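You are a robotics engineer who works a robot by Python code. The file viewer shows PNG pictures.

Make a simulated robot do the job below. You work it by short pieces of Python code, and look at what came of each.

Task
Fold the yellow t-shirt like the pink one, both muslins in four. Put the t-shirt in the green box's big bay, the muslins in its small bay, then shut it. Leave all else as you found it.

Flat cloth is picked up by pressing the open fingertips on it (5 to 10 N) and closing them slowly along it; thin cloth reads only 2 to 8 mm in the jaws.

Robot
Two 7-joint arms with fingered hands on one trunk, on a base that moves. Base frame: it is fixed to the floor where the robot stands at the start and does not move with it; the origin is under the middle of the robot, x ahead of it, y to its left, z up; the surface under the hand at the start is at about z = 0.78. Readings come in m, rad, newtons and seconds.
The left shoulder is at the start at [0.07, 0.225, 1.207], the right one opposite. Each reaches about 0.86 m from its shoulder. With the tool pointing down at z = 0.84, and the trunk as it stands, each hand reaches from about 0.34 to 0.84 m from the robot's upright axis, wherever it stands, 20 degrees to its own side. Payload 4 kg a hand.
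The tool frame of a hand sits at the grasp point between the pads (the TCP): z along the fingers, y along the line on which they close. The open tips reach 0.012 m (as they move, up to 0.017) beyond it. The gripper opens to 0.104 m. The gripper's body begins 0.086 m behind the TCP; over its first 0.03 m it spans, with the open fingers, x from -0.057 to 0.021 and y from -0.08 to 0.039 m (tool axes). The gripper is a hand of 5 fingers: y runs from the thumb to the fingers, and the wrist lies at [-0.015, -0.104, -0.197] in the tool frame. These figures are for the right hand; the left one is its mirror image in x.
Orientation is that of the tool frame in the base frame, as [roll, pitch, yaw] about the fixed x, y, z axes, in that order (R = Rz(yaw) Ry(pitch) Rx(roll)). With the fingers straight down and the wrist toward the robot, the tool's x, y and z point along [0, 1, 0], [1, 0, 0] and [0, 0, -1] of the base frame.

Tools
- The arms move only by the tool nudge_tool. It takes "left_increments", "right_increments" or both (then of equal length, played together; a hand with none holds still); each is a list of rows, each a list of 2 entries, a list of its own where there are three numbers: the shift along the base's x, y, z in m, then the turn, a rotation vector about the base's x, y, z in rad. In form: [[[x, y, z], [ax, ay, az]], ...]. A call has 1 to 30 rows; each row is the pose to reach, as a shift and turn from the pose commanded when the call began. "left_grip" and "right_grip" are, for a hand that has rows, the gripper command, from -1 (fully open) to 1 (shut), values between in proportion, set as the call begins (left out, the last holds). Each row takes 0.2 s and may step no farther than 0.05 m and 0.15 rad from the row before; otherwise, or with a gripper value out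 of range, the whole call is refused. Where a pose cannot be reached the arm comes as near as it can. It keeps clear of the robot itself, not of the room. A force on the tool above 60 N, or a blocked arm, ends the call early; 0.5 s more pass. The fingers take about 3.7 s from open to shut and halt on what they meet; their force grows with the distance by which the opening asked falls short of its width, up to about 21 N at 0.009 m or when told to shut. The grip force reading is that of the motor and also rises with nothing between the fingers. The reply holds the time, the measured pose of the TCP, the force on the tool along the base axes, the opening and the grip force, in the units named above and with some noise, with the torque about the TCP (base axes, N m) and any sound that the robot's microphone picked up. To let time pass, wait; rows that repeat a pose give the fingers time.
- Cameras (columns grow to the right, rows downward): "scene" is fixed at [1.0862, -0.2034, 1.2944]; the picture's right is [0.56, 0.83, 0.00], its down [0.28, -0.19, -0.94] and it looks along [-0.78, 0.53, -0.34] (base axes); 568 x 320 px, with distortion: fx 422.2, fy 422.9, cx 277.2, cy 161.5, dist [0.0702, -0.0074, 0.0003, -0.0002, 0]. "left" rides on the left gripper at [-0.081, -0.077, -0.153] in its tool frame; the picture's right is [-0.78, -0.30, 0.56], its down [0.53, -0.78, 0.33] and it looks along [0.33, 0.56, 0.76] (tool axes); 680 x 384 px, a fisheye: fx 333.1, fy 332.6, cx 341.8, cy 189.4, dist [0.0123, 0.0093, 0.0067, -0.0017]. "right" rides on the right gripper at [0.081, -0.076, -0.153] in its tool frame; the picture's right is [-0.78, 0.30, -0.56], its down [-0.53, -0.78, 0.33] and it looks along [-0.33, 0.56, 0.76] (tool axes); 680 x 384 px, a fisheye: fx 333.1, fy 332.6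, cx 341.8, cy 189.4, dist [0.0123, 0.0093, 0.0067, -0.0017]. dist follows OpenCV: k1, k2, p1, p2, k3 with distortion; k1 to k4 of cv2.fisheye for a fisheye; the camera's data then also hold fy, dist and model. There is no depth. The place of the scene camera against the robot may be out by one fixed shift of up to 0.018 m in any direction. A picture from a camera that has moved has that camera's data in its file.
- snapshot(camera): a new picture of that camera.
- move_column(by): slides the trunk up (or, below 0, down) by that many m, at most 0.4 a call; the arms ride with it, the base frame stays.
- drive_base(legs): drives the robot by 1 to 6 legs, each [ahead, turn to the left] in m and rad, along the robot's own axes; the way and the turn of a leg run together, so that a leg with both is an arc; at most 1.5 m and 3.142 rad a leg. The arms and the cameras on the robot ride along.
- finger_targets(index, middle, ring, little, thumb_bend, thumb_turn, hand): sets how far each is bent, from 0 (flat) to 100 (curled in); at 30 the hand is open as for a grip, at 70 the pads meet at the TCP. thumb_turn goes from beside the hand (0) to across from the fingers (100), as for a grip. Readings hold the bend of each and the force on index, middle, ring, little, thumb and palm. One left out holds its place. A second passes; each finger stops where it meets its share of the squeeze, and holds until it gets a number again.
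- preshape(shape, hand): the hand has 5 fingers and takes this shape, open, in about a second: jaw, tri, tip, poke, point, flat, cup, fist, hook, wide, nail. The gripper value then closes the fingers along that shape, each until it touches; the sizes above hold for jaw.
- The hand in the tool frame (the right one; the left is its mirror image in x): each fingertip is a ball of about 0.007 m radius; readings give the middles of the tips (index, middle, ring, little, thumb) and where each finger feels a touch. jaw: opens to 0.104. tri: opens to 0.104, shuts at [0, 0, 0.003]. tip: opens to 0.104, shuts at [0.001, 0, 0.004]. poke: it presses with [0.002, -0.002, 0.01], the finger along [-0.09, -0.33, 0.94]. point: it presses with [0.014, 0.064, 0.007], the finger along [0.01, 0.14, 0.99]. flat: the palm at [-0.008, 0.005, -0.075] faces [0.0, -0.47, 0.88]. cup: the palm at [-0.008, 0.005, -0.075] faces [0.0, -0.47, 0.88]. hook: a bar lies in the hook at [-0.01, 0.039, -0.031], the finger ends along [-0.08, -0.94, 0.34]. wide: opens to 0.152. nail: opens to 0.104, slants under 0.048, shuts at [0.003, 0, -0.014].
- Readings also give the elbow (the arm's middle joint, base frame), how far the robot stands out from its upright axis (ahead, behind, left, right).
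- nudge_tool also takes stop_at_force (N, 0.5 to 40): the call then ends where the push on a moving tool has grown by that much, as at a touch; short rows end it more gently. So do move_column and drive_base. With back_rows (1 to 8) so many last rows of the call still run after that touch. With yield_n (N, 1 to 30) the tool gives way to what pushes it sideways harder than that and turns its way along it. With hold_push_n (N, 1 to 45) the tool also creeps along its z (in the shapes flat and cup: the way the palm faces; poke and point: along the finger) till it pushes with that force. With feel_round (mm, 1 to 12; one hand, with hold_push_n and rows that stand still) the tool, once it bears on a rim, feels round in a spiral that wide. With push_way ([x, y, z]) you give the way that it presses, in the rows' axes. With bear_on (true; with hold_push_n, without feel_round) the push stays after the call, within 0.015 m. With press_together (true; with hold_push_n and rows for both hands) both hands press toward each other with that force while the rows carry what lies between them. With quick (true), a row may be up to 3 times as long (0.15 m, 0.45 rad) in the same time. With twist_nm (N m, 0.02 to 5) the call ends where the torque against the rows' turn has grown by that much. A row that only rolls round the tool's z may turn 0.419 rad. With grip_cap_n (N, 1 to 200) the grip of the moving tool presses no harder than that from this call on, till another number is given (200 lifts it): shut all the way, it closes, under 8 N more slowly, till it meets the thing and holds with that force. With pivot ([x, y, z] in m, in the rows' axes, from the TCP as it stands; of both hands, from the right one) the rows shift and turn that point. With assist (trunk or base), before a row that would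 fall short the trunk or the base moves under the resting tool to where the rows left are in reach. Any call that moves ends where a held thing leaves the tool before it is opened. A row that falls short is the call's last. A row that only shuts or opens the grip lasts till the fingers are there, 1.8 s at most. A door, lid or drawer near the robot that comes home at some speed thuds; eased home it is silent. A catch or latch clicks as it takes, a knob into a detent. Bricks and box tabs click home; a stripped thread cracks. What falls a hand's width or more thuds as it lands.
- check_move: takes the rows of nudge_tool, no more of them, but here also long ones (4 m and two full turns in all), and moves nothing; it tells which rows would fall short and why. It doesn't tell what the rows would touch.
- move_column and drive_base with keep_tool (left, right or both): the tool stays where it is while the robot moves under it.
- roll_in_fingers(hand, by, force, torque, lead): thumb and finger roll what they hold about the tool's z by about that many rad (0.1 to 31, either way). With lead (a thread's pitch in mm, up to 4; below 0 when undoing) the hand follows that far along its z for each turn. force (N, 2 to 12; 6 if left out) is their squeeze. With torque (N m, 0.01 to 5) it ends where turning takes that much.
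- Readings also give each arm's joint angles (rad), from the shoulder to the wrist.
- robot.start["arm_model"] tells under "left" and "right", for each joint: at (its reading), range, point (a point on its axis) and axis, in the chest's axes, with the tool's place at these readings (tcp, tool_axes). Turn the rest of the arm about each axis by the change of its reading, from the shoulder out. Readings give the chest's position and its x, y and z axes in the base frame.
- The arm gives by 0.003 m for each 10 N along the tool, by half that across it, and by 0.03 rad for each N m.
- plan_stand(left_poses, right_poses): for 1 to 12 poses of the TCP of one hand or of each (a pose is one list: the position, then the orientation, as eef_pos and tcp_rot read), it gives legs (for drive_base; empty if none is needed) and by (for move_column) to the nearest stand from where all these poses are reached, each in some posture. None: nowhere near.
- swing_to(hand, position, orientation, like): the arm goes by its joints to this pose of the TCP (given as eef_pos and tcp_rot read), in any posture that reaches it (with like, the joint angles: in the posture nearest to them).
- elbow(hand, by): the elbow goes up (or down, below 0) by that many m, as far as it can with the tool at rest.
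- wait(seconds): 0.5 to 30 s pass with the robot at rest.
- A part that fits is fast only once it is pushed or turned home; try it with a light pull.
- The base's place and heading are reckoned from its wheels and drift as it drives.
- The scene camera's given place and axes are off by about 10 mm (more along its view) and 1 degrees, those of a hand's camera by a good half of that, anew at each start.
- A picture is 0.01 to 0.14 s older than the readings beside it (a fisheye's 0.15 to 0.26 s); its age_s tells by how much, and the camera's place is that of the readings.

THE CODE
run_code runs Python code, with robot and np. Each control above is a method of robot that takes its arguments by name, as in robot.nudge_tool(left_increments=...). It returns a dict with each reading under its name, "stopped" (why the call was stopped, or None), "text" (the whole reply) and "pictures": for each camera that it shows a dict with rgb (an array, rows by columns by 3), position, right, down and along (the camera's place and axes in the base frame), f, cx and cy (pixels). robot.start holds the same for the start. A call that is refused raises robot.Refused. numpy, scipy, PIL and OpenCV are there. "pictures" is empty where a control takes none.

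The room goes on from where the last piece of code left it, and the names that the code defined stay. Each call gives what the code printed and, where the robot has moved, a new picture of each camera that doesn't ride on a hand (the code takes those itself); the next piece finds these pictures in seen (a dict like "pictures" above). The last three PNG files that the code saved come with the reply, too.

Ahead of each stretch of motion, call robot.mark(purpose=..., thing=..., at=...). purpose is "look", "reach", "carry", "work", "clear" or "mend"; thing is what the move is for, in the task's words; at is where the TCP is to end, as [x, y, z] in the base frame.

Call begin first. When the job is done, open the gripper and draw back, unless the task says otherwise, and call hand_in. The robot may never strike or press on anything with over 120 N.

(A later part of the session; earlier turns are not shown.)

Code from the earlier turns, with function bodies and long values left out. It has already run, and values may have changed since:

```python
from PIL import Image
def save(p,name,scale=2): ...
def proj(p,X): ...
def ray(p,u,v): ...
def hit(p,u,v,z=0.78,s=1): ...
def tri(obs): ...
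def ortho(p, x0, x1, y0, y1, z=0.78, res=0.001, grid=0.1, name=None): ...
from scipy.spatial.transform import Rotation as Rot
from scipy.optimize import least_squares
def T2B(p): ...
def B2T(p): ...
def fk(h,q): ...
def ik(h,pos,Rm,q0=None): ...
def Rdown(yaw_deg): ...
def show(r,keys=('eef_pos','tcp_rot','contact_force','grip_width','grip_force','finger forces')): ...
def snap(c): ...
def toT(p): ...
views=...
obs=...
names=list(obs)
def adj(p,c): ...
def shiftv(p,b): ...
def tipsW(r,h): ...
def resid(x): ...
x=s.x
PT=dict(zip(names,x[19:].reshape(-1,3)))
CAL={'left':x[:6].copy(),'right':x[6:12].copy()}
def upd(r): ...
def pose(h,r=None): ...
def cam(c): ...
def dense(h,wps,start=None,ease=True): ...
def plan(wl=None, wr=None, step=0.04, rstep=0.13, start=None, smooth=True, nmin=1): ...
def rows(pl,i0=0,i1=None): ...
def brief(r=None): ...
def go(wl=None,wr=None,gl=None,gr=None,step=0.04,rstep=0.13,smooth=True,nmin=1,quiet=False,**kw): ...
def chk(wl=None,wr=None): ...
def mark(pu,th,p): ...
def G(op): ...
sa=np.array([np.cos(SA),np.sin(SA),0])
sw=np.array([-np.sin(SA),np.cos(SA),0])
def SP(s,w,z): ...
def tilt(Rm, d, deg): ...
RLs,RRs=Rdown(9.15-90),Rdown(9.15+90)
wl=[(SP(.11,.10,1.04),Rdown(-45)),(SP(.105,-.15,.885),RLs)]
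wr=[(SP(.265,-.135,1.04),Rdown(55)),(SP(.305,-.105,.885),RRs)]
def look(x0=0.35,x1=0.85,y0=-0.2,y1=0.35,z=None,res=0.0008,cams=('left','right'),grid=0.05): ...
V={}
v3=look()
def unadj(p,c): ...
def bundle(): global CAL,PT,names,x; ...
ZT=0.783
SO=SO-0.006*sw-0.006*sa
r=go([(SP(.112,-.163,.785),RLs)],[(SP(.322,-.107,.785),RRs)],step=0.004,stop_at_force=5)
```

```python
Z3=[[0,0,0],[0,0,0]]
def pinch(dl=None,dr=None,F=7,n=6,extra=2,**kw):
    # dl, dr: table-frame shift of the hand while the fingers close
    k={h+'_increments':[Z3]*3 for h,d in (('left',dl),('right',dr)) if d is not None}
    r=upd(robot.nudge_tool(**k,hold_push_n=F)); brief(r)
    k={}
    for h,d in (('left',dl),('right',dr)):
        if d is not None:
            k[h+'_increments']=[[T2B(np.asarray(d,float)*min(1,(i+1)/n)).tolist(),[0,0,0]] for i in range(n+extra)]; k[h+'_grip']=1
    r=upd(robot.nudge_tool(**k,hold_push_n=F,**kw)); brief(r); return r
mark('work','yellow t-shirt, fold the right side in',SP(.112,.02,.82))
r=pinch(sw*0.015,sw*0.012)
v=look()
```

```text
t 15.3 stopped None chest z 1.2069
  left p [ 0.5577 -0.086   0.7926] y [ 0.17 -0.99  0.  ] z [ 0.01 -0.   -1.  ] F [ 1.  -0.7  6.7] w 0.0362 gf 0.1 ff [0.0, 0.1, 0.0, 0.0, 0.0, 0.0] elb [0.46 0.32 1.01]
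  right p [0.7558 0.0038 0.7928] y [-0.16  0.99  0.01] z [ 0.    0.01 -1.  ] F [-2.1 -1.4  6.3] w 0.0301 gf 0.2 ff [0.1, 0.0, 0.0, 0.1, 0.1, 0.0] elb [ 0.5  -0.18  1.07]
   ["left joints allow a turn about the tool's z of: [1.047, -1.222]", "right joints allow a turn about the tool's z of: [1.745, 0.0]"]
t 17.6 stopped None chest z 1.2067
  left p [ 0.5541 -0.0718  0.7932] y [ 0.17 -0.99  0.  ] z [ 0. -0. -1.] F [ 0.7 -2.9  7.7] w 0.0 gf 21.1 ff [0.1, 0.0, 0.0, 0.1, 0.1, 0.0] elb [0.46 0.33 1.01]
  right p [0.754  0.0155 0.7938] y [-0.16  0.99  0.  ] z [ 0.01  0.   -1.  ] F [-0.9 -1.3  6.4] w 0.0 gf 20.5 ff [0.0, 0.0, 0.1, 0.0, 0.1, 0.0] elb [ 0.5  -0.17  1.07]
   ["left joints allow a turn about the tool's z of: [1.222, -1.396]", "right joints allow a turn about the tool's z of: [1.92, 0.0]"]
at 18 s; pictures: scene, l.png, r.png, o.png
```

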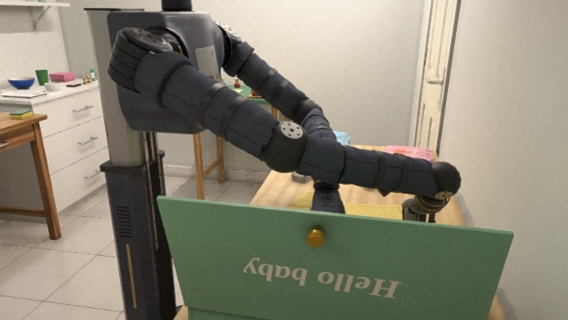

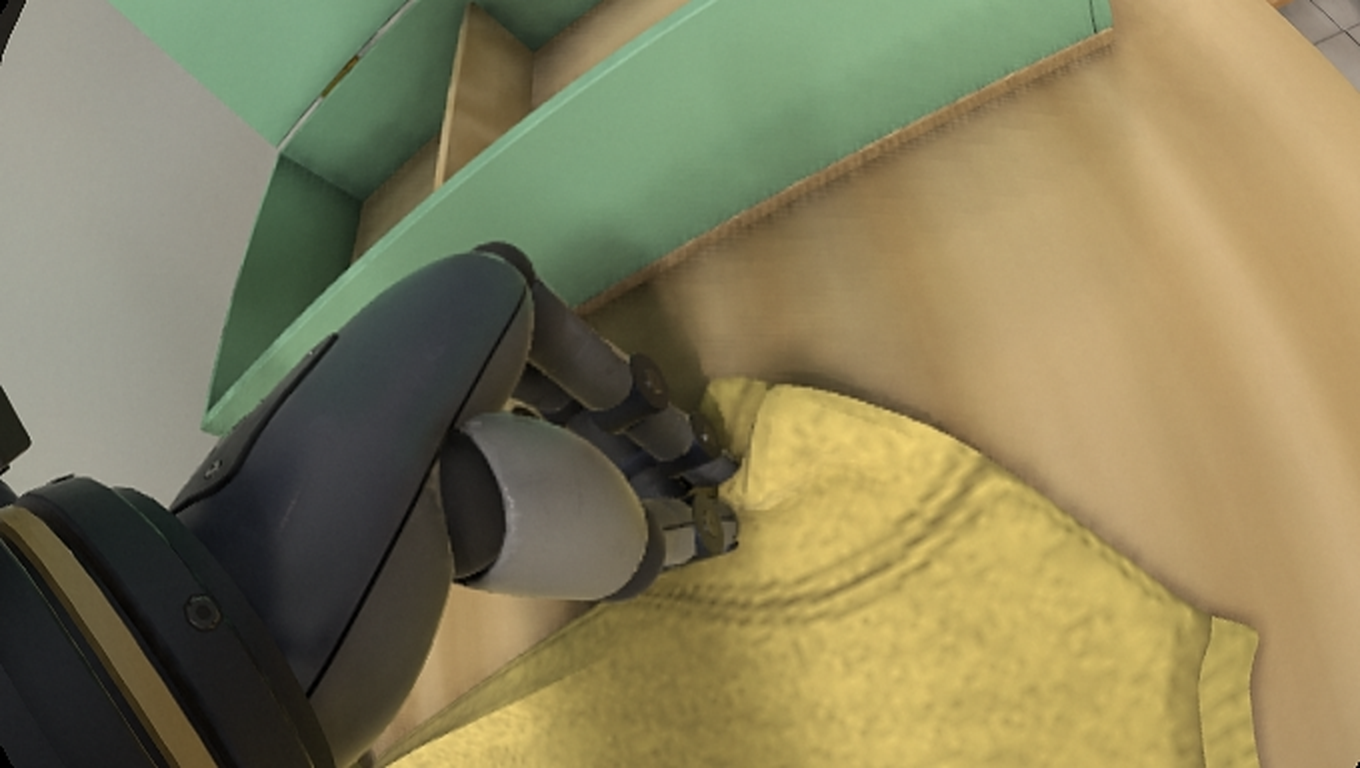

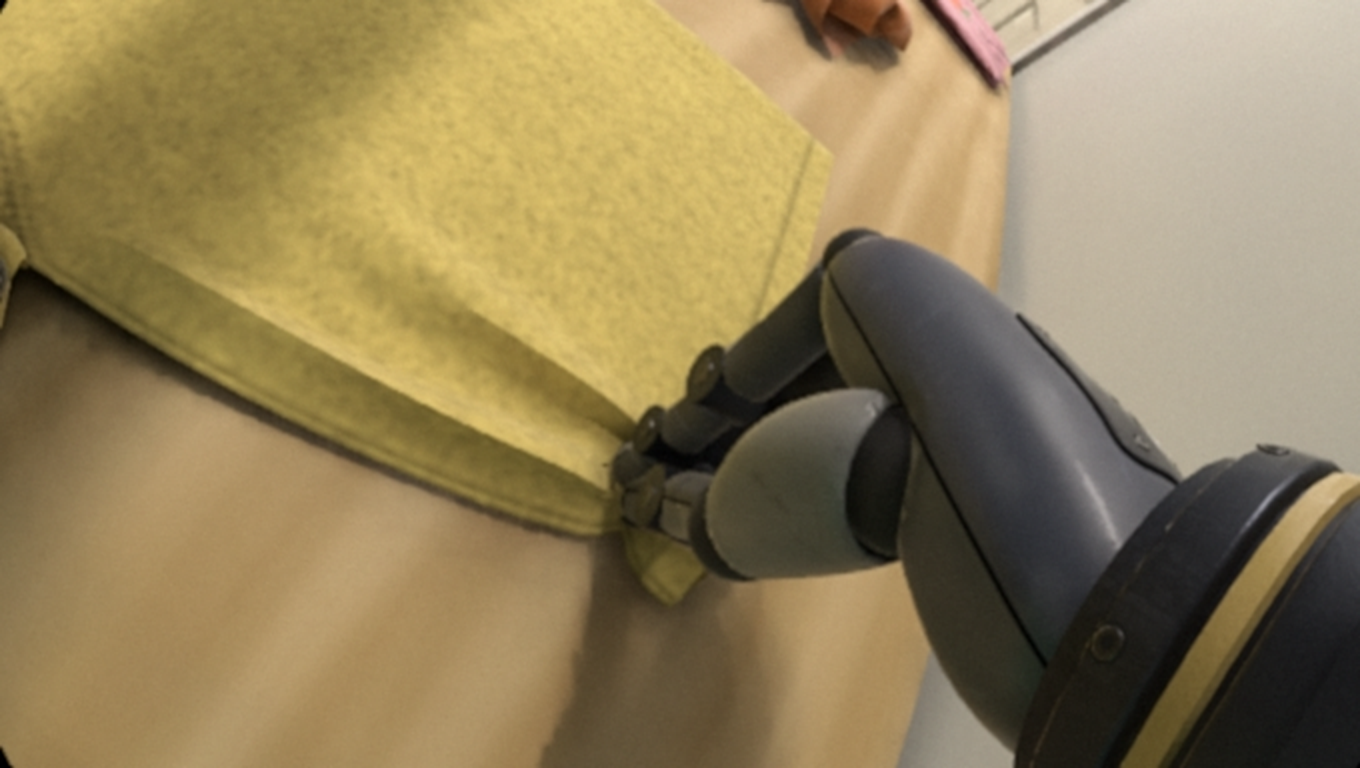

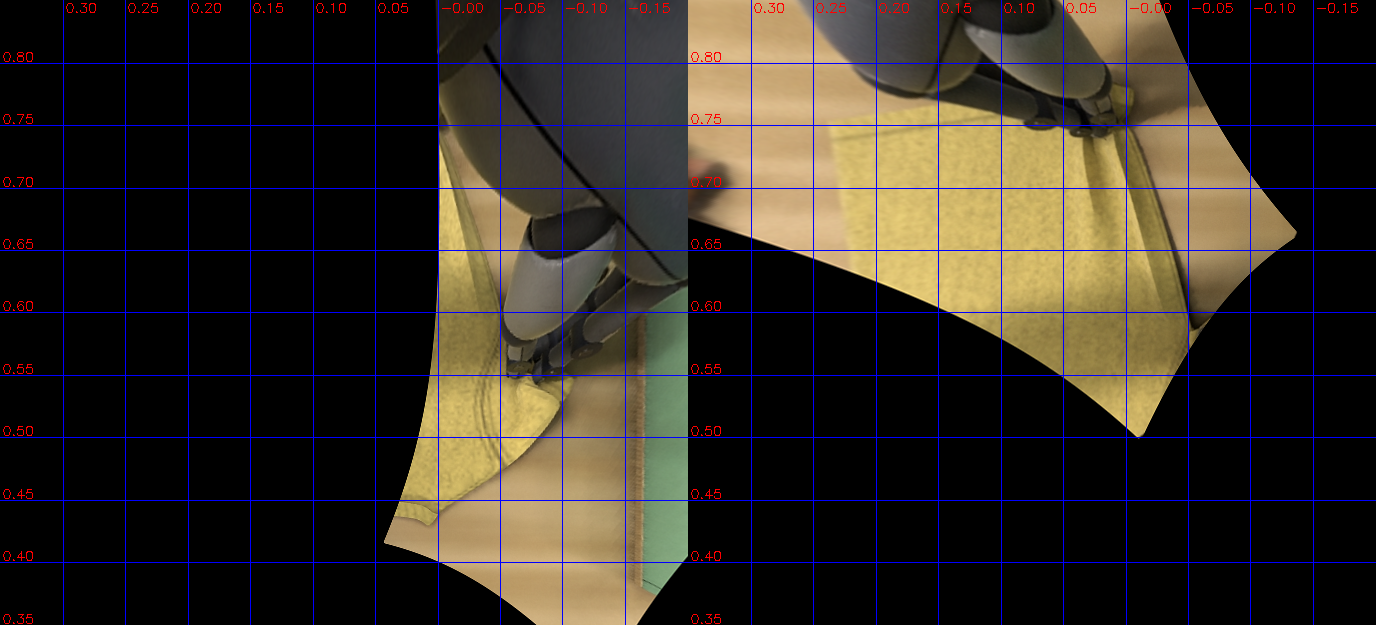

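```python
def SW(p): return np.array([(p-SO)@sa,(p-SO)@sw,p[2]])
print(SW(pose('left')[0]),SW(pose('right')[0]))
wl=[(SP(.112,-.135,.822),tilt(RLs,sw,5)),(SP(.112,-.075,.852),tilt(RLs,sw,22))]
wr=[(SP(.322,-.09,.806),tilt(RRs,sw,5)),(SP(.322,-.068,.820),tilt(RRs,sw,22))]
r=go(wl,wr,step=0.018)
v=look()
```

```text
[ 0.1109 -0.1488  0.7932] [ 0.3221 -0.0943  0.7938]
t 20.3 stopped None chest z 1.2068
  left p [0.5436 0.0031 0.8475] y [ 0.15 -0.92  0.37] z [ 0.06 -0.36 -0.93] F [ 0.9 -0.7  1.4] w 0.0 gf 20.7 ff [0.0, 0.0, 0.1, 0.0, 0.0, 0.0] elb [0.42 0.46 1.  ]
  right p [0.7493 0.0414 0.816 ] y [-0.15  0.92 -0.37] z [ 0.05 -0.37 -0.93] F [-1.5 -2.2 -2. ] w 0.0 gf 21.1 ff [0.0, 0.0, 0.0, 0.1, 0.1, 0.0] elb [ 0.51 -0.14  1.09]
   ["left joints allow a turn about the tool's z of: [3.142, -1.745]", "right joints allow a turn about the tool's z of: [2.618, -0.175]"]
at 20 s; pictures: scene, l.png, r.png, o.png
```

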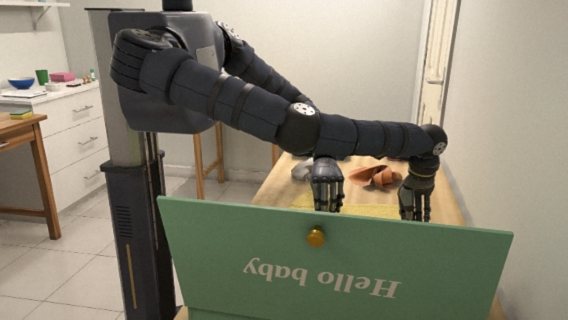

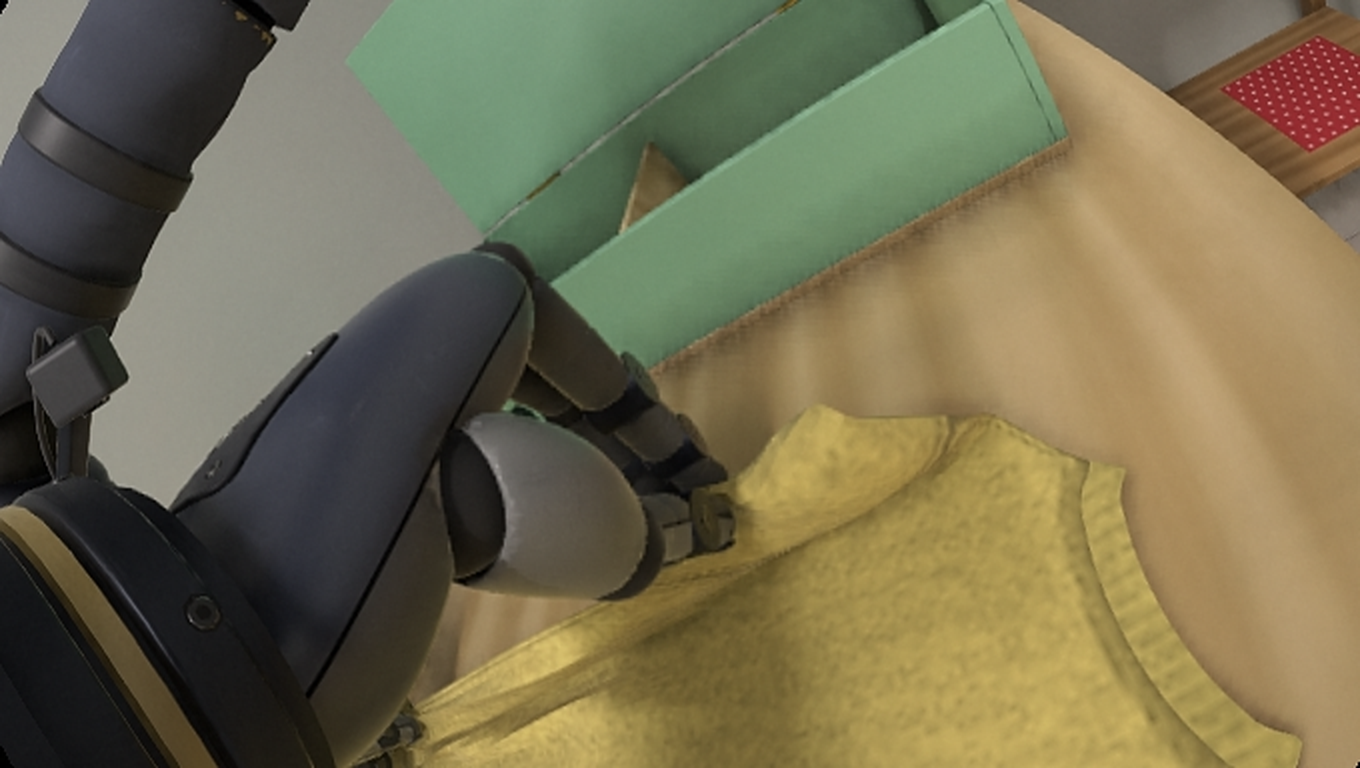

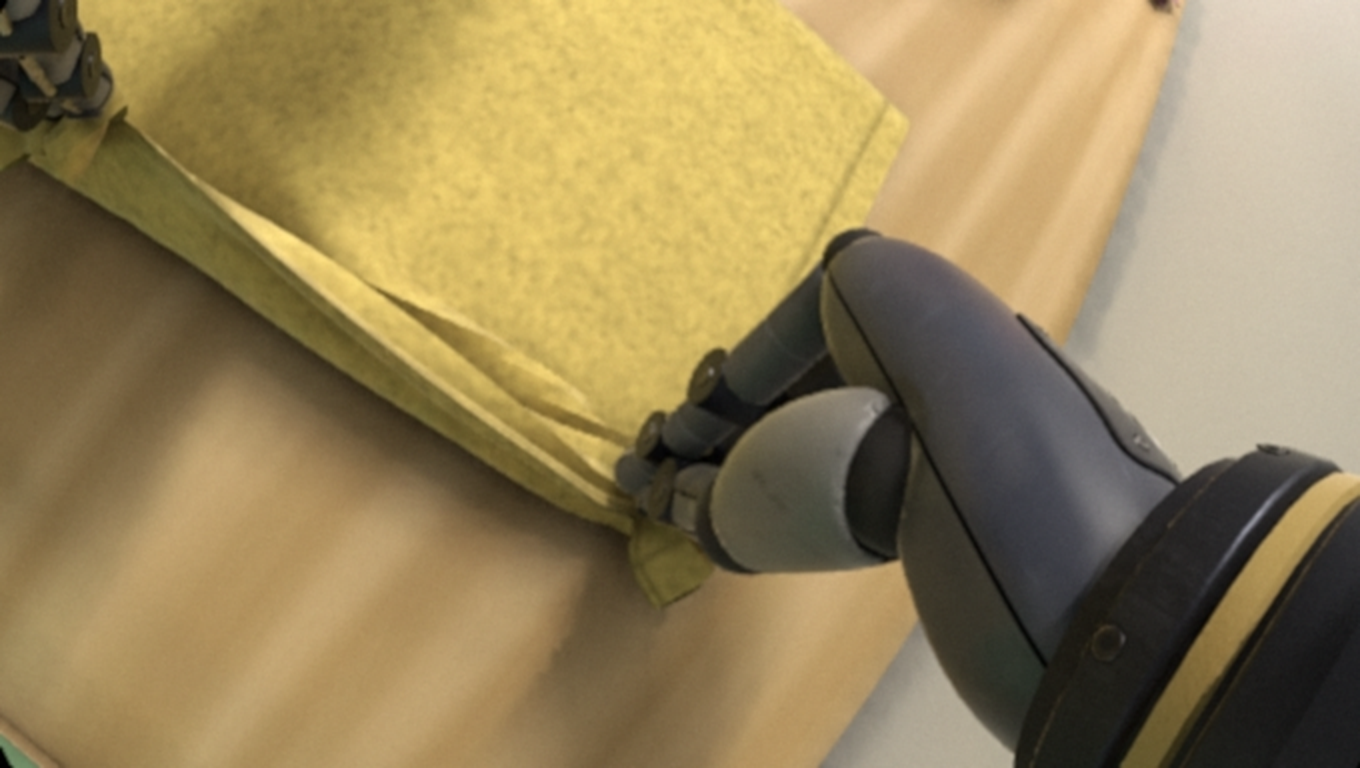

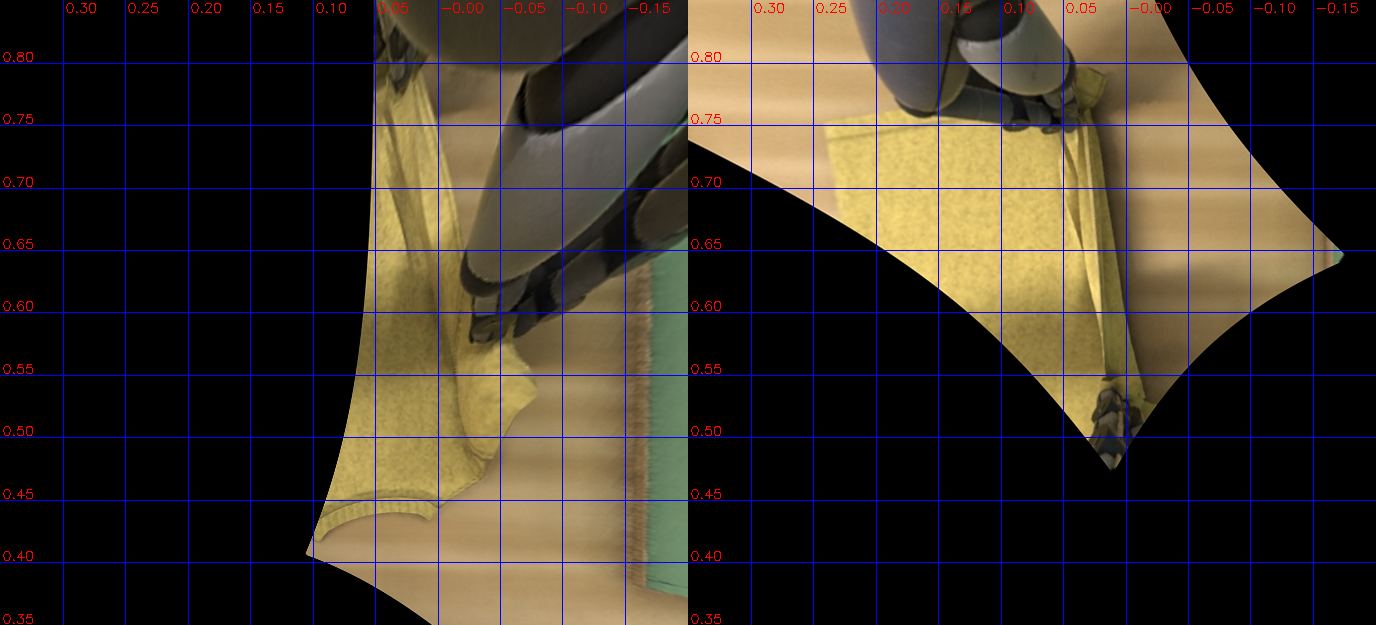

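```python
wl=[(SP(.112,-.03,.838),tilt(RLs,sw,33)),(SP(.112,.004,.808),tilt(RLs,sw,42))]
wr=[(SP(.322,-.052,.814),tilt(RRs,sw,35)),(SP(.322,-.040,.803),tilt(RRs,sw,46))]
r=go(wl,wr,step=0.018)
v=look()
```

```text
t 22.0 stopped None chest z 1.2068
  left p [0.5317 0.0785 0.8082] y [ 0.12 -0.73  0.67] z [ 0.11 -0.66 -0.74] F [-1.3 -0.5  4.2] w 0.0 gf 21.5 ff [0.0, 0.0, 0.1, 0.0, 0.0, 0.0] elb [0.3  0.5  0.95]
  right p [0.7456 0.0693 0.803 ] y [-0.11  0.69 -0.72] z [ 0.11 -0.71 -0.69] F [-3.9 -0.2 -0.1] w 0.0 gf 20.8 ff [0.0, 0.0, 0.0, 0.1, 0.0, 0.1] elb [ 0.49 -0.01  1.1 ]
   ["left joints allow a turn about the tool's z of: [4.538, -1.396]", "right joints allow a turn about the tool's z of: [2.094, 0.0]"]
at 22 s; pictures: scene, l.png, r.png, o.png
```

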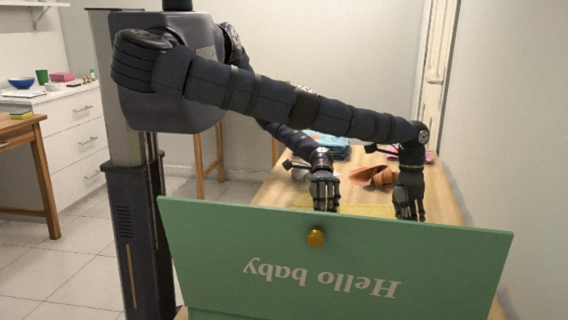

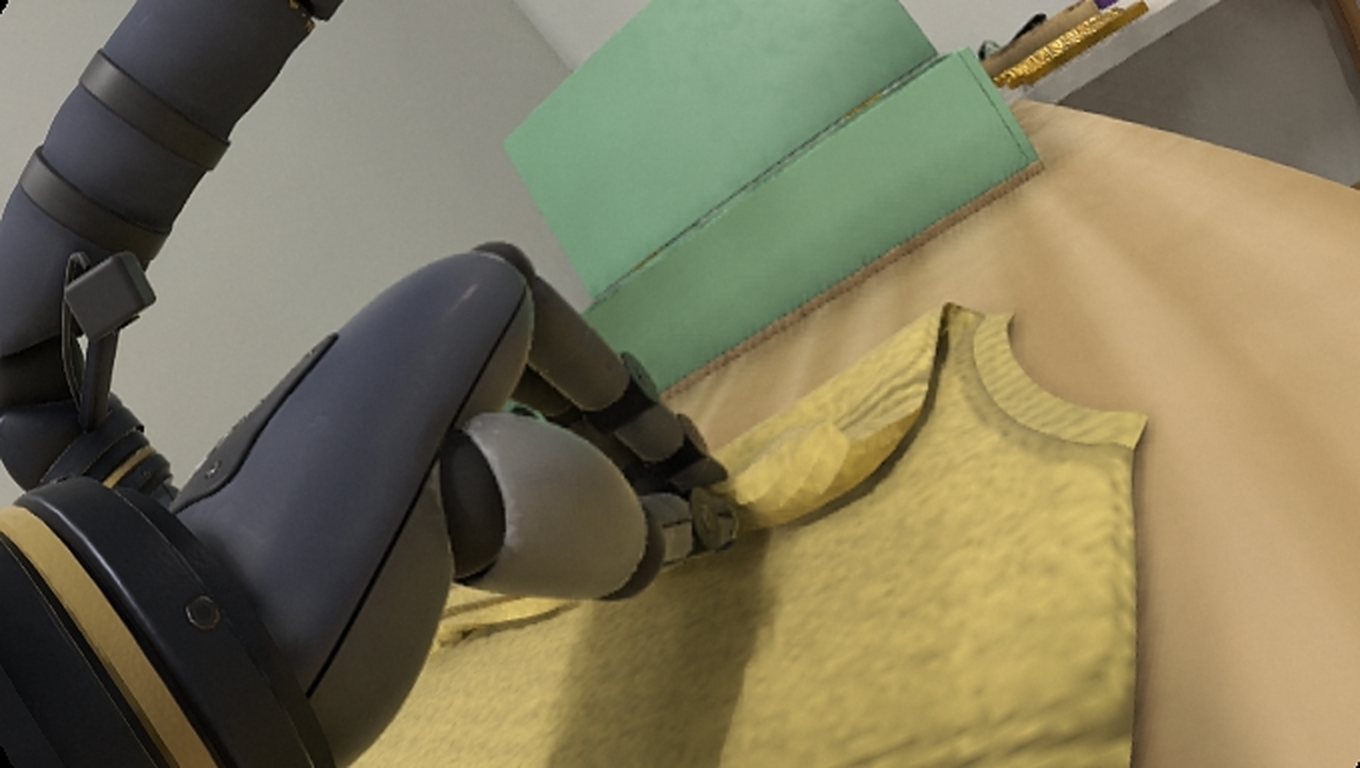

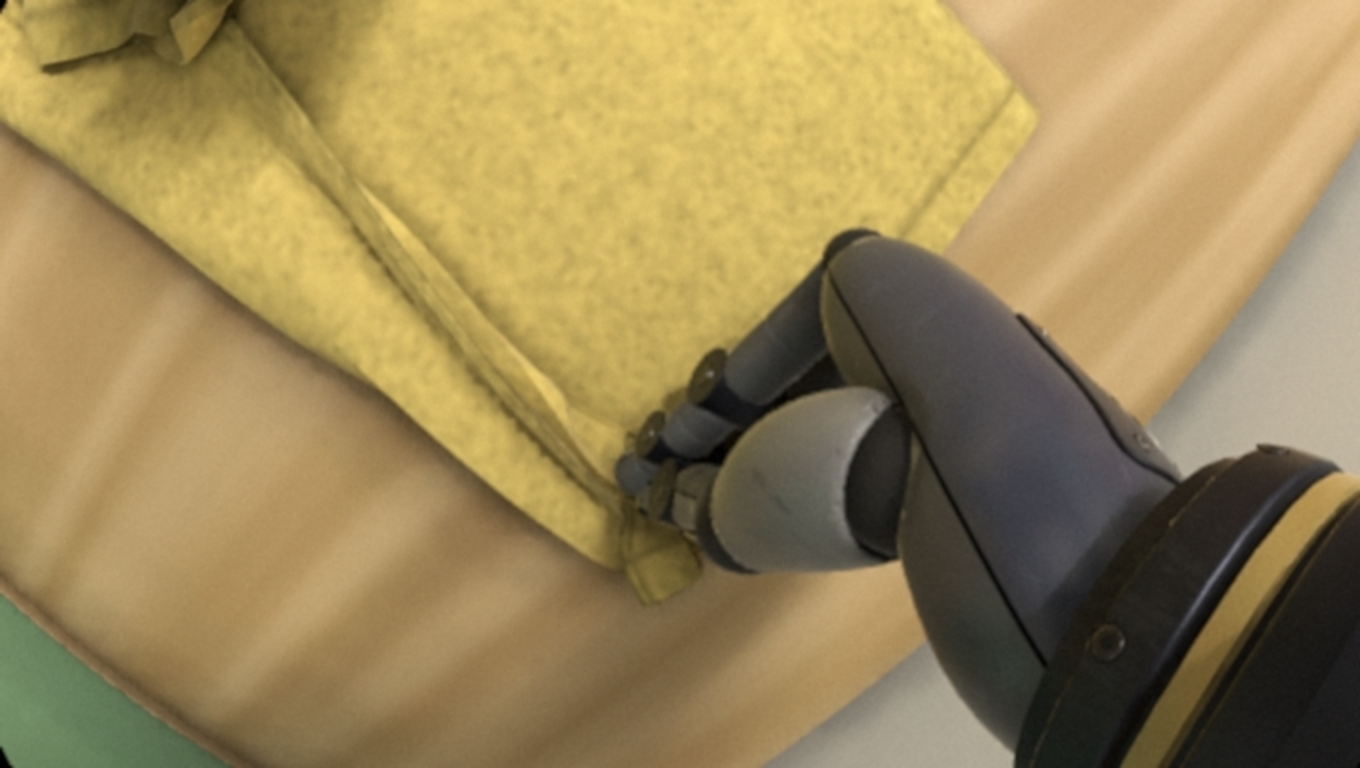

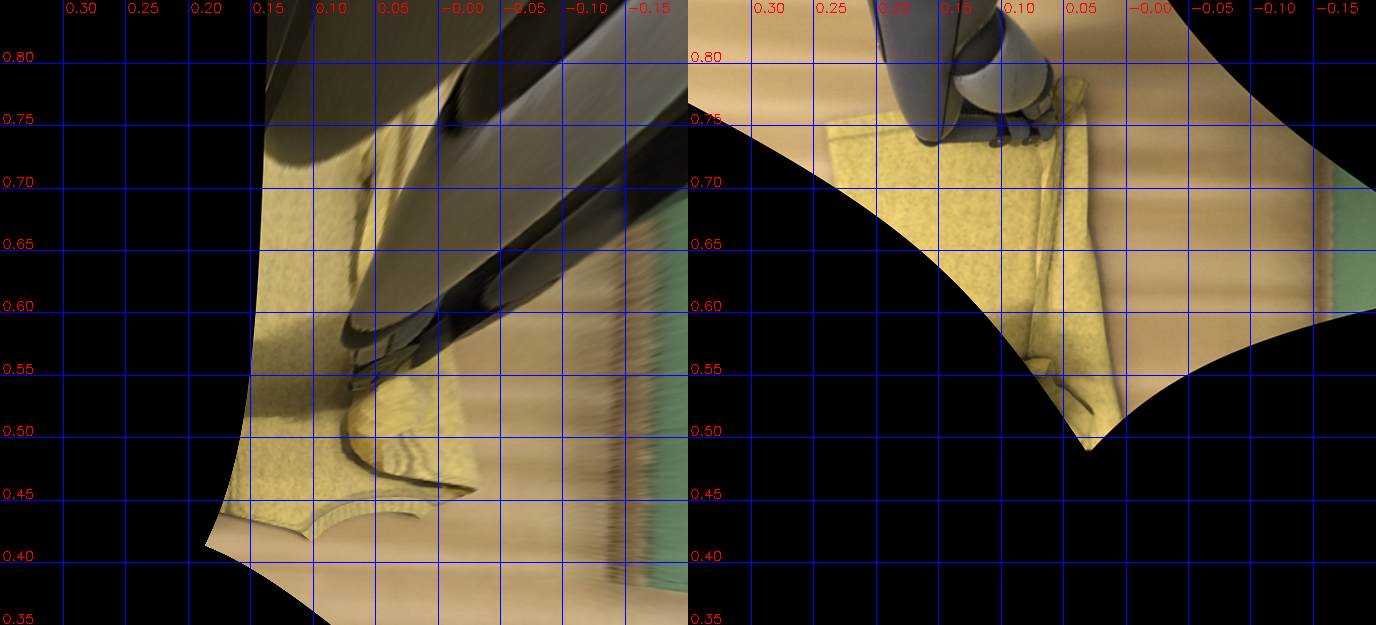

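```python
mark('clear','yellow t-shirt',SP(.112,.08,.90))
r=go([(SP(.112,.008,.812),None)],[(SP(.322,-.030,.808),None)],gl=G(0.036),gr=G(0.030),nmin=4)
wl=[(SP(.112,.03,.845),tilt(RLs,sw,36)),(SP(.112,.12,.91),RLs)]
wr=[(SP(.322,-.012,.84),tilt(RRs,sw,36)),(SP(.322,.04,.91),RRs)]
r=go(wl,wr,step=0.03)
v=look()
```

```text
t 23.9 stopped None chest z 1.2068
  left p [0.5299 0.0828 0.8122] y [ 0.12 -0.73  0.67] z [ 0.11 -0.66 -0.74] F [-3.1 -0.8  3.2] w 0.0384 gf 0.1 ff [0.1, 0.0, 0.0, 0.0, 0.0, 0.0] elb [0.3  0.51 0.95]
  right p [0.7439 0.08   0.8098] y [-0.11  0.69 -0.72] z [ 0.12 -0.71 -0.7 ] F [-2.8 -2.   3.5] w 0.032 gf 0.1 ff [0.0, 0.1, 0.0, 0.1, 0.0, 0.1] elb [ 0.49 -0.    1.11]
   ["left joints allow a turn about the tool's z of: [4.538, -1.396]", "right joints allow a turn about the tool's z of: [1.92, 0.0]"]
t 25.8 stopped None chest z 1.2064
  left p [0.5136 0.1942 0.9102] y [ 0.16 -0.99 -0.  ] z [-0.  0. -1.] F [ 1.2 -0.9  3.1] w 0.0384 gf 0.0 ff [0.0, 0.0, 0.0, 0.1, 0.0, 0.0] elb [0.38 0.58 1.11]
  right p [0.7326 0.1466 0.9094] y [-0.16  0.99 -0.  ] z [-0. -0. -1.] F [-1.  -1.9 -0.6] w 0.0317 gf 0.1 ff [0.1, 0.0, 0.0, 0.0, 0.1, 0.0] elb [ 0.52 -0.14  1.1 ]
   ["left joints allow a turn about the tool's z of: [3.316, -1.571]", "right joints allow a turn about the tool's z of: [2.967, -0.349]"]
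at 26 s; pictures: scene, l.png, r.png, o.png
```

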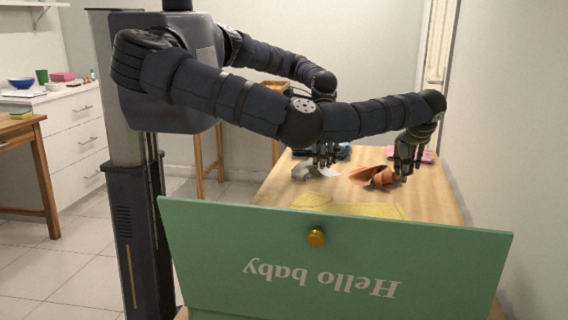

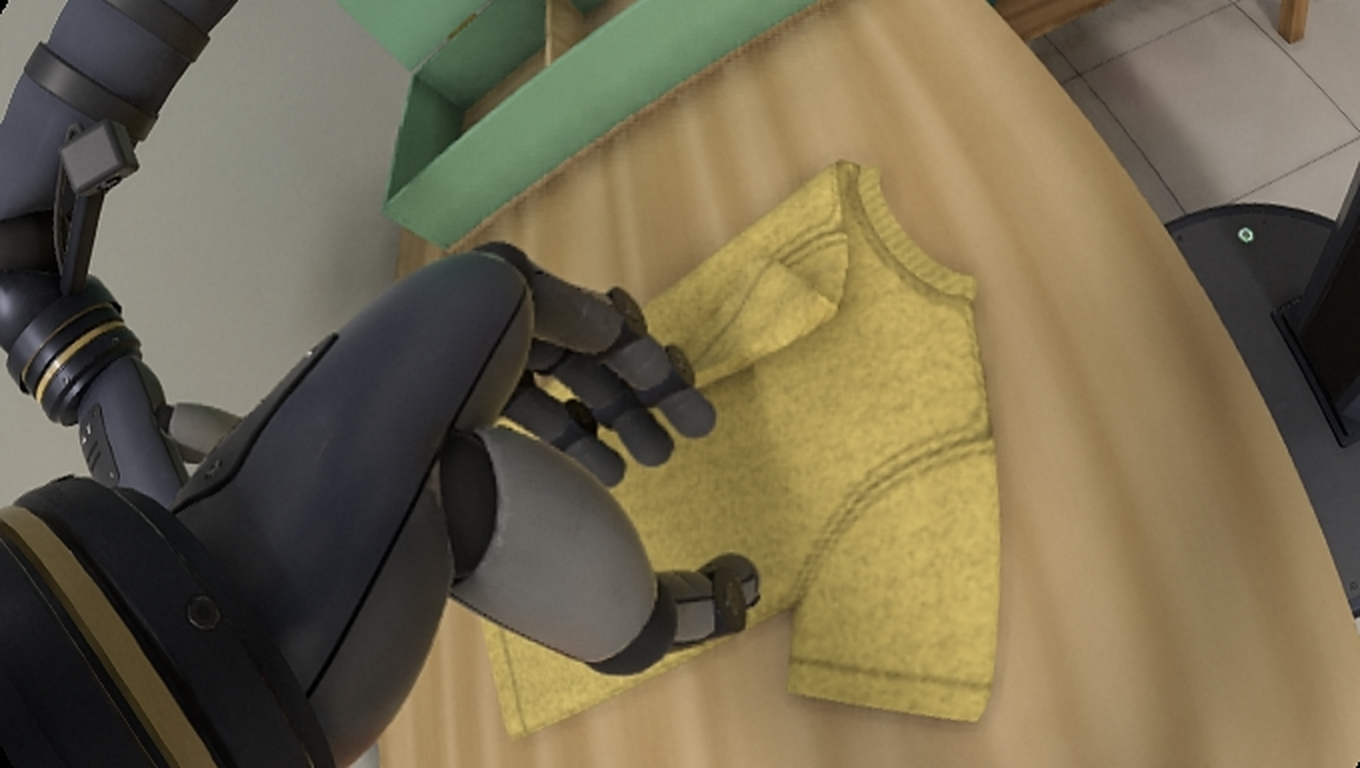

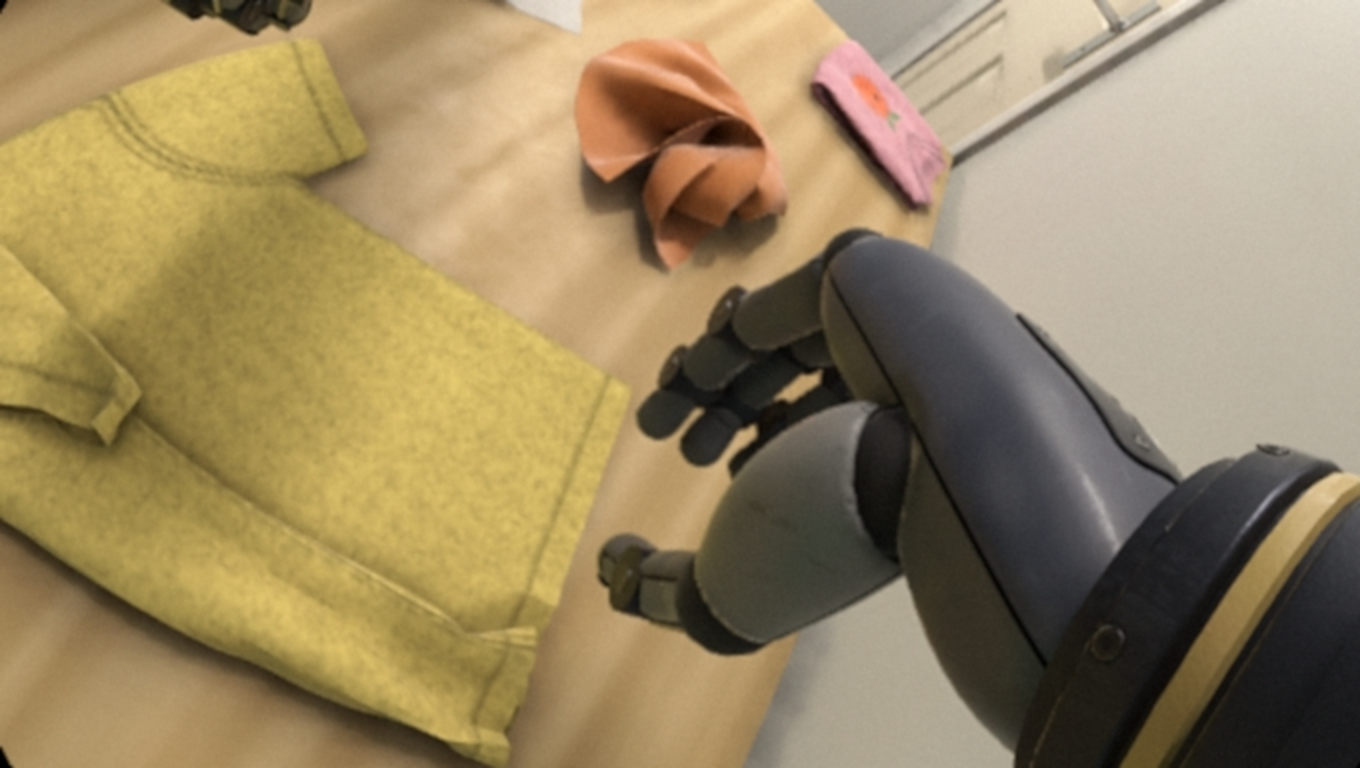

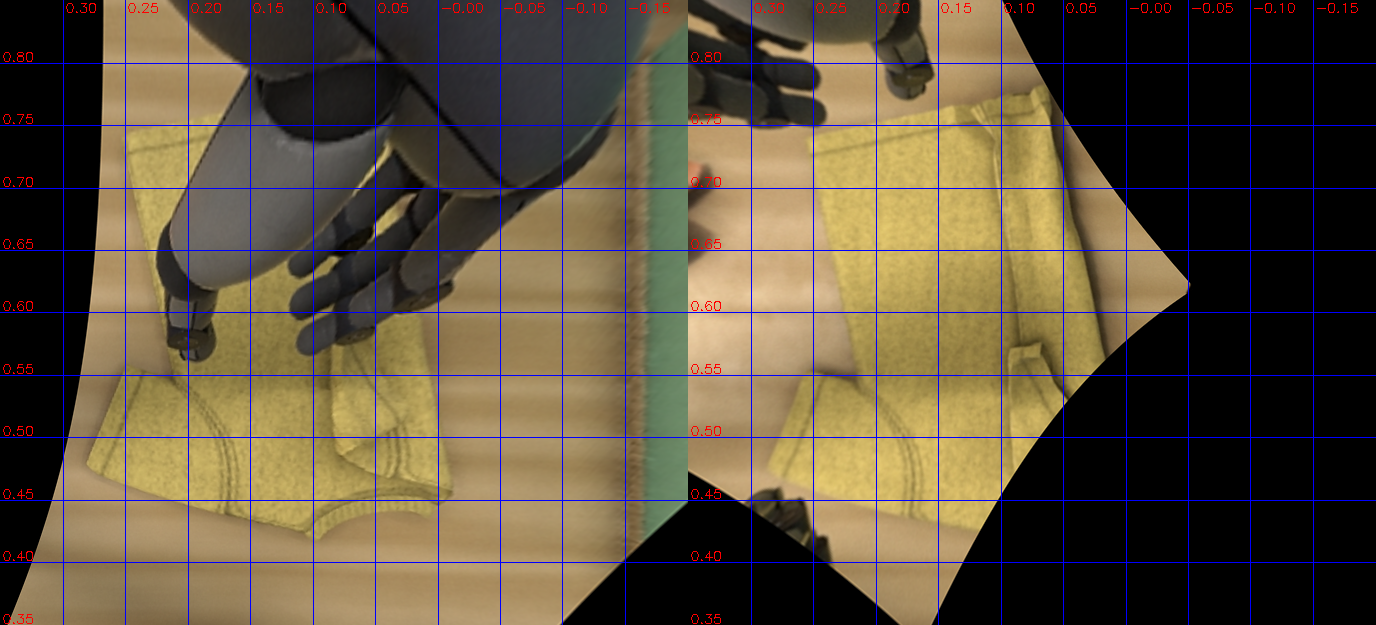

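```python
wl=[(SP(.101,.186,.81),RLs),(SP(.101,.172,.793),RLs),(SP(.101,.075,.87),tilt(RLs,-sw,20)),(SP(.101,-.02,.815),tilt(RLs,-sw,40))]
wr=[(SP(.326,.114,.81),RRs),(SP(.326,.102,.793),RRs),(SP(.326,.075,.82),tilt(RRs,-sw,20)),(SP(.326,.052,.803),tilt(RRs,-sw,40))]
c=chk(wl,wr)
for n,(u_,v_) in {'hemL':(632,387),'pitL':(303,178),'slfar':(368,152),'slnear':(320,39)}.items(): print(n,SW(hit(v['right'],u_,v_,0.782,2)))
for n,(u_,v_) in {'hemL':(516,739),'pitL':(793,607),'slfar':(788,692),'slnear':(981,723),'neckL':(976,277),'neckR':(878,170),'foldR':(838,162)}.items(): print(n,SW(hit(v['left'],u_,v_,0.782,2)))
```

```text
left hand would fall short: row 4 (row 4: the arm would meet the other arm; short by 0.011 m and 0.035 rad; another posture of the arm reaches the last pose; with assist the robot looks for a place from which the rows are in reach)
right hand would fall short: row 4 (row 4: the arm is stretched; short by 0.021 m and 0.244 rad; the last pose is in reach with the trunk moved by -0.1 m; with assist the robot looks for a place from which the rows are in reach)
left fingertips at the last pose, as now bent (base frame): [[0.357, 0.38, 0.796], [0.368, 0.393, 0.797], [0.38, 0.405, 0.799], [0.397, 0.411, 0.806], [0.33, 0.408, 0.829]]
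right fingertips at the last pose, as now bent (base frame): [[0.411, 0.624, 0.813], [0.421, 0.637, 0.813], [0.433, 0.649, 0.815], [0.447, 0.658, 0.827], [0.443, 0.607, 0.786]]
hemL [0.3465 0.1466 0.782 ]
pitL [0.147  0.1388 0.782 ]
slfar [0.1624 0.1743 0.782 ]
slnear [0.0909 0.2202 0.782 ]
hemL [0.3436 0.1418 0.782 ]
pitL [0.1491 0.1327 0.782 ]
slfar [0.1659 0.1681 0.782 ]
slnear [0.0917 0.2133 0.782 ]
neckL [0.0023 0.0384 0.782 ]
neckR [ 0.0088 -0.0512  0.782 ]
foldR [ 0.024  -0.0737  0.782 ]
at 26 s; pictures: scene
```

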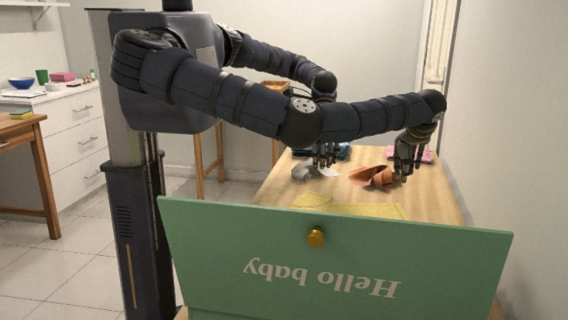

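```python
def rtilt(deg,fw=0): 
    Rm=tilt(RRs,-sw,deg)
    return tilt(Rm,-sa,fw) if fw else Rm
for tl_,tr_,fw in [(25,30,0),(20,28,0),(28,38,12),(22,38,12)]:
    wl=[(SP(.101,.186,.81),RLs),(SP(.101,.172,.793),RLs),(SP(.101,.075,.87),tilt(RLs,-sw,tl_/2)),(SP(.101,-.02,.815),tilt(RLs,-sw,tl_))]
    wr=[(SP(.324,.118,.81),RRs),(SP(.324,.106,.793),RRs),(SP(.324,.08,.82),rtilt(tr_/2,fw/2)),(SP(.324,.054,.803),rtilt(tr_,fw))]
    print(tl_,tr_,fw); c=chk(wl,wr)
```

```text
25 30 0
right hand would fall short: row 4 (row 4: the arm is stretched; short by 0.011 m and 0.087 rad; the last pose is in reach with the trunk moved by -0.05 m; with assist the robot looks for a place from which the rows are in reach)
left fingertips at the last pose, as now bent (base frame): [[0.36, 0.377, 0.801], [0.371, 0.39, 0.802], [0.382, 0.403, 0.804], [0.398, 0.41, 0.814], [0.328, 0.41, 0.823]]
right fingertips at the last pose, as now bent (base frame): [[0.407, 0.625, 0.809], [0.417, 0.638, 0.809], [0.429, 0.65, 0.812], [0.441, 0.66, 0.825], [0.442, 0.605, 0.789]]
20 28 0
right hand would fall short: row 4 (row 4: joint 4 at its end (1 is at the shoulder); short by 0.008 m and 0.052 rad; the last pose is in reach with the trunk moved by -0.05 m; with assist the robot looks for a place from which the rows are in reach)
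left fingertips at the last pose, as now bent (base frame): [[0.361, 0.376, 0.803], [0.372, 0.389, 0.804], [0.383, 0.402, 0.806], [0.398, 0.41, 0.817], [0.327, 0.41, 0.821]]
right fingertips at the last pose, as now bent (base frame): [[0.407, 0.625, 0.809], [0.417, 0.638, 0.809], [0.429, 0.651, 0.811], [0.441, 0.66, 0.824], [0.442, 0.604, 0.789]]
28 38 12
every row is in reach
left fingertips at the last pose, as now bent (base frame): [[0.36, 0.377, 0.8], [0.37, 0.391, 0.801], [0.382, 0.403, 0.803], [0.398, 0.41, 0.812], [0.328, 0.41, 0.825]]
right fingertips at the last pose, as now bent (base frame): [[0.407, 0.622, 0.811], [0.417, 0.635, 0.814], [0.428, 0.647, 0.82], [0.44, 0.653, 0.835], [0.442, 0.608, 0.787]]
22 38 12
every row is in reach
left fingertips at the last pose, as now bent (base frame): [[0.361, 0.377, 0.802], [0.372, 0.39, 0.803], [0.383, 0.402, 0.806], [0.398, 0.41, 0.816], [0.327, 0.41, 0.822]]
right fingertips at the last pose, as now bent (base frame): [[0.407, 0.622, 0.811], [0.417, 0.635, 0.814], [0.428, 0.647, 0.82], [0.44, 0.653, 0.835], [0.442, 0.608, 0.787]]
at 26 s; pictures: scene
```

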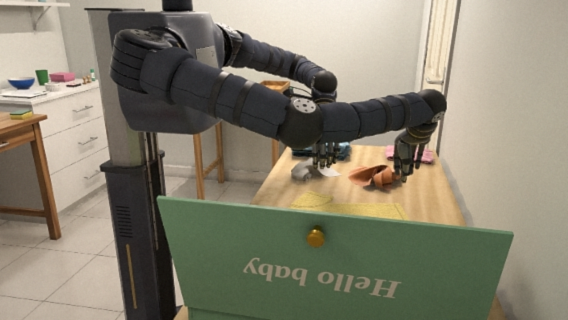

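```python
def pinch(dl=None,dr=None,F=7,n=6,extra=2,pre=3,**kw):
    k={h+'_increments':[Z3]*pre for h,d in (('left',dl),('right',dr)) if d is not None}
    r=upd(robot.nudge_tool(**k,hold_push_n=F))
    if r['stopped']: brief(r)
    k={}
    for h,d in (('left',dl),('right',dr)):
        if d is not None:
            k[h+'_increments']=[[T2B(np.asarray(d,float)*min(1,(i+1)/n)).tolist(),[0,0,0]] for i in range(n+extra)]; k[h+'_grip']=1
    r=upd(robot.nudge_tool(**k,hold_push_n=F,**kw)); brief(r); return r
mark('reach','yellow t-shirt, left sleeve and hem corner',SP(.101,.186,.793))
r=go([(SP(.101,.180,.845),RLs),(SP(.101,.186,.808),RLs),(SP(.101,.186,.796),RLs)],[(SP(.322,.110,.845),RRs),(SP(.322,.118,.808),RRs),(SP(.322,.118,.796),RRs)],gl=G(0.028),gr=G(0.028),step=0.022)
mark('work','yellow t-shirt, fold the left side in',SP(.101,-.02,.815))
r=pinch(-sw*0.012,-sw*0.012)
v=look()
```

```text
t 28.5 stopped None chest z 1.206
  left p [0.4908 0.257  0.7954] y [ 0.16 -0.99  0.  ] z [-0. -0. -1.] F [-0.5 -0.4  1.5] w 0.0278 gf 0.1 ff [0.0, 0.0, 0.0, 0.0, 0.0, 0.0] elb [0.33 0.61 1.09]
  right p [0.7205 0.2247 0.7972] y [-0.16  0.99 -0.  ] z [-0. -0. -1.] F [-0.6 -1.7  0. ] w 0.0291 gf 0.0 ff [0.1, 0.0, 0.0, 0.1, 0.0, 0.0] elb [ 0.49 -0.    1.1 ]
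   ["left joints allow a turn about the tool's z of: [3.665, -2.618]", "right joints allow a turn about the tool's z of: [0.0, 0.0]"]
t 30.9 stopped None chest z 1.2061
  left p [0.4917 0.2448 0.7935] y [ 0.16 -0.99  0.  ] z [ 0. -0. -1.] F [-1.2  1.8  6.9] w 0.0 gf 20.7 ff [0.0, 0.0, 0.0, 0.0, 0.0, 0.0] elb [0.33 0.6  1.09]
  right p [0.7206 0.2152 0.7931] y [-0.16  0.99 -0.  ] z [ 0. -0. -1.] F [-1.3 -1.7  8.5] w 0.0 gf 20.8 ff [0.0, 0.0, 0.0, 0.0, 0.0, 0.0] elb [ 0.49 -0.02  1.09]
   ['right hand out of reach, approached as far as the arm can: row 6 (row 6: joint 4 at its end (1 is at the shoulder); short by 0.001 m and 0.0 rad)', "left joints allow a turn about the tool's z of: [3.665, -2.618]", "right joints allow a turn about the tool's z of: [0.0, 0.0]"]
at 32 s; pictures: scene, l.png, r.png, o.png
```

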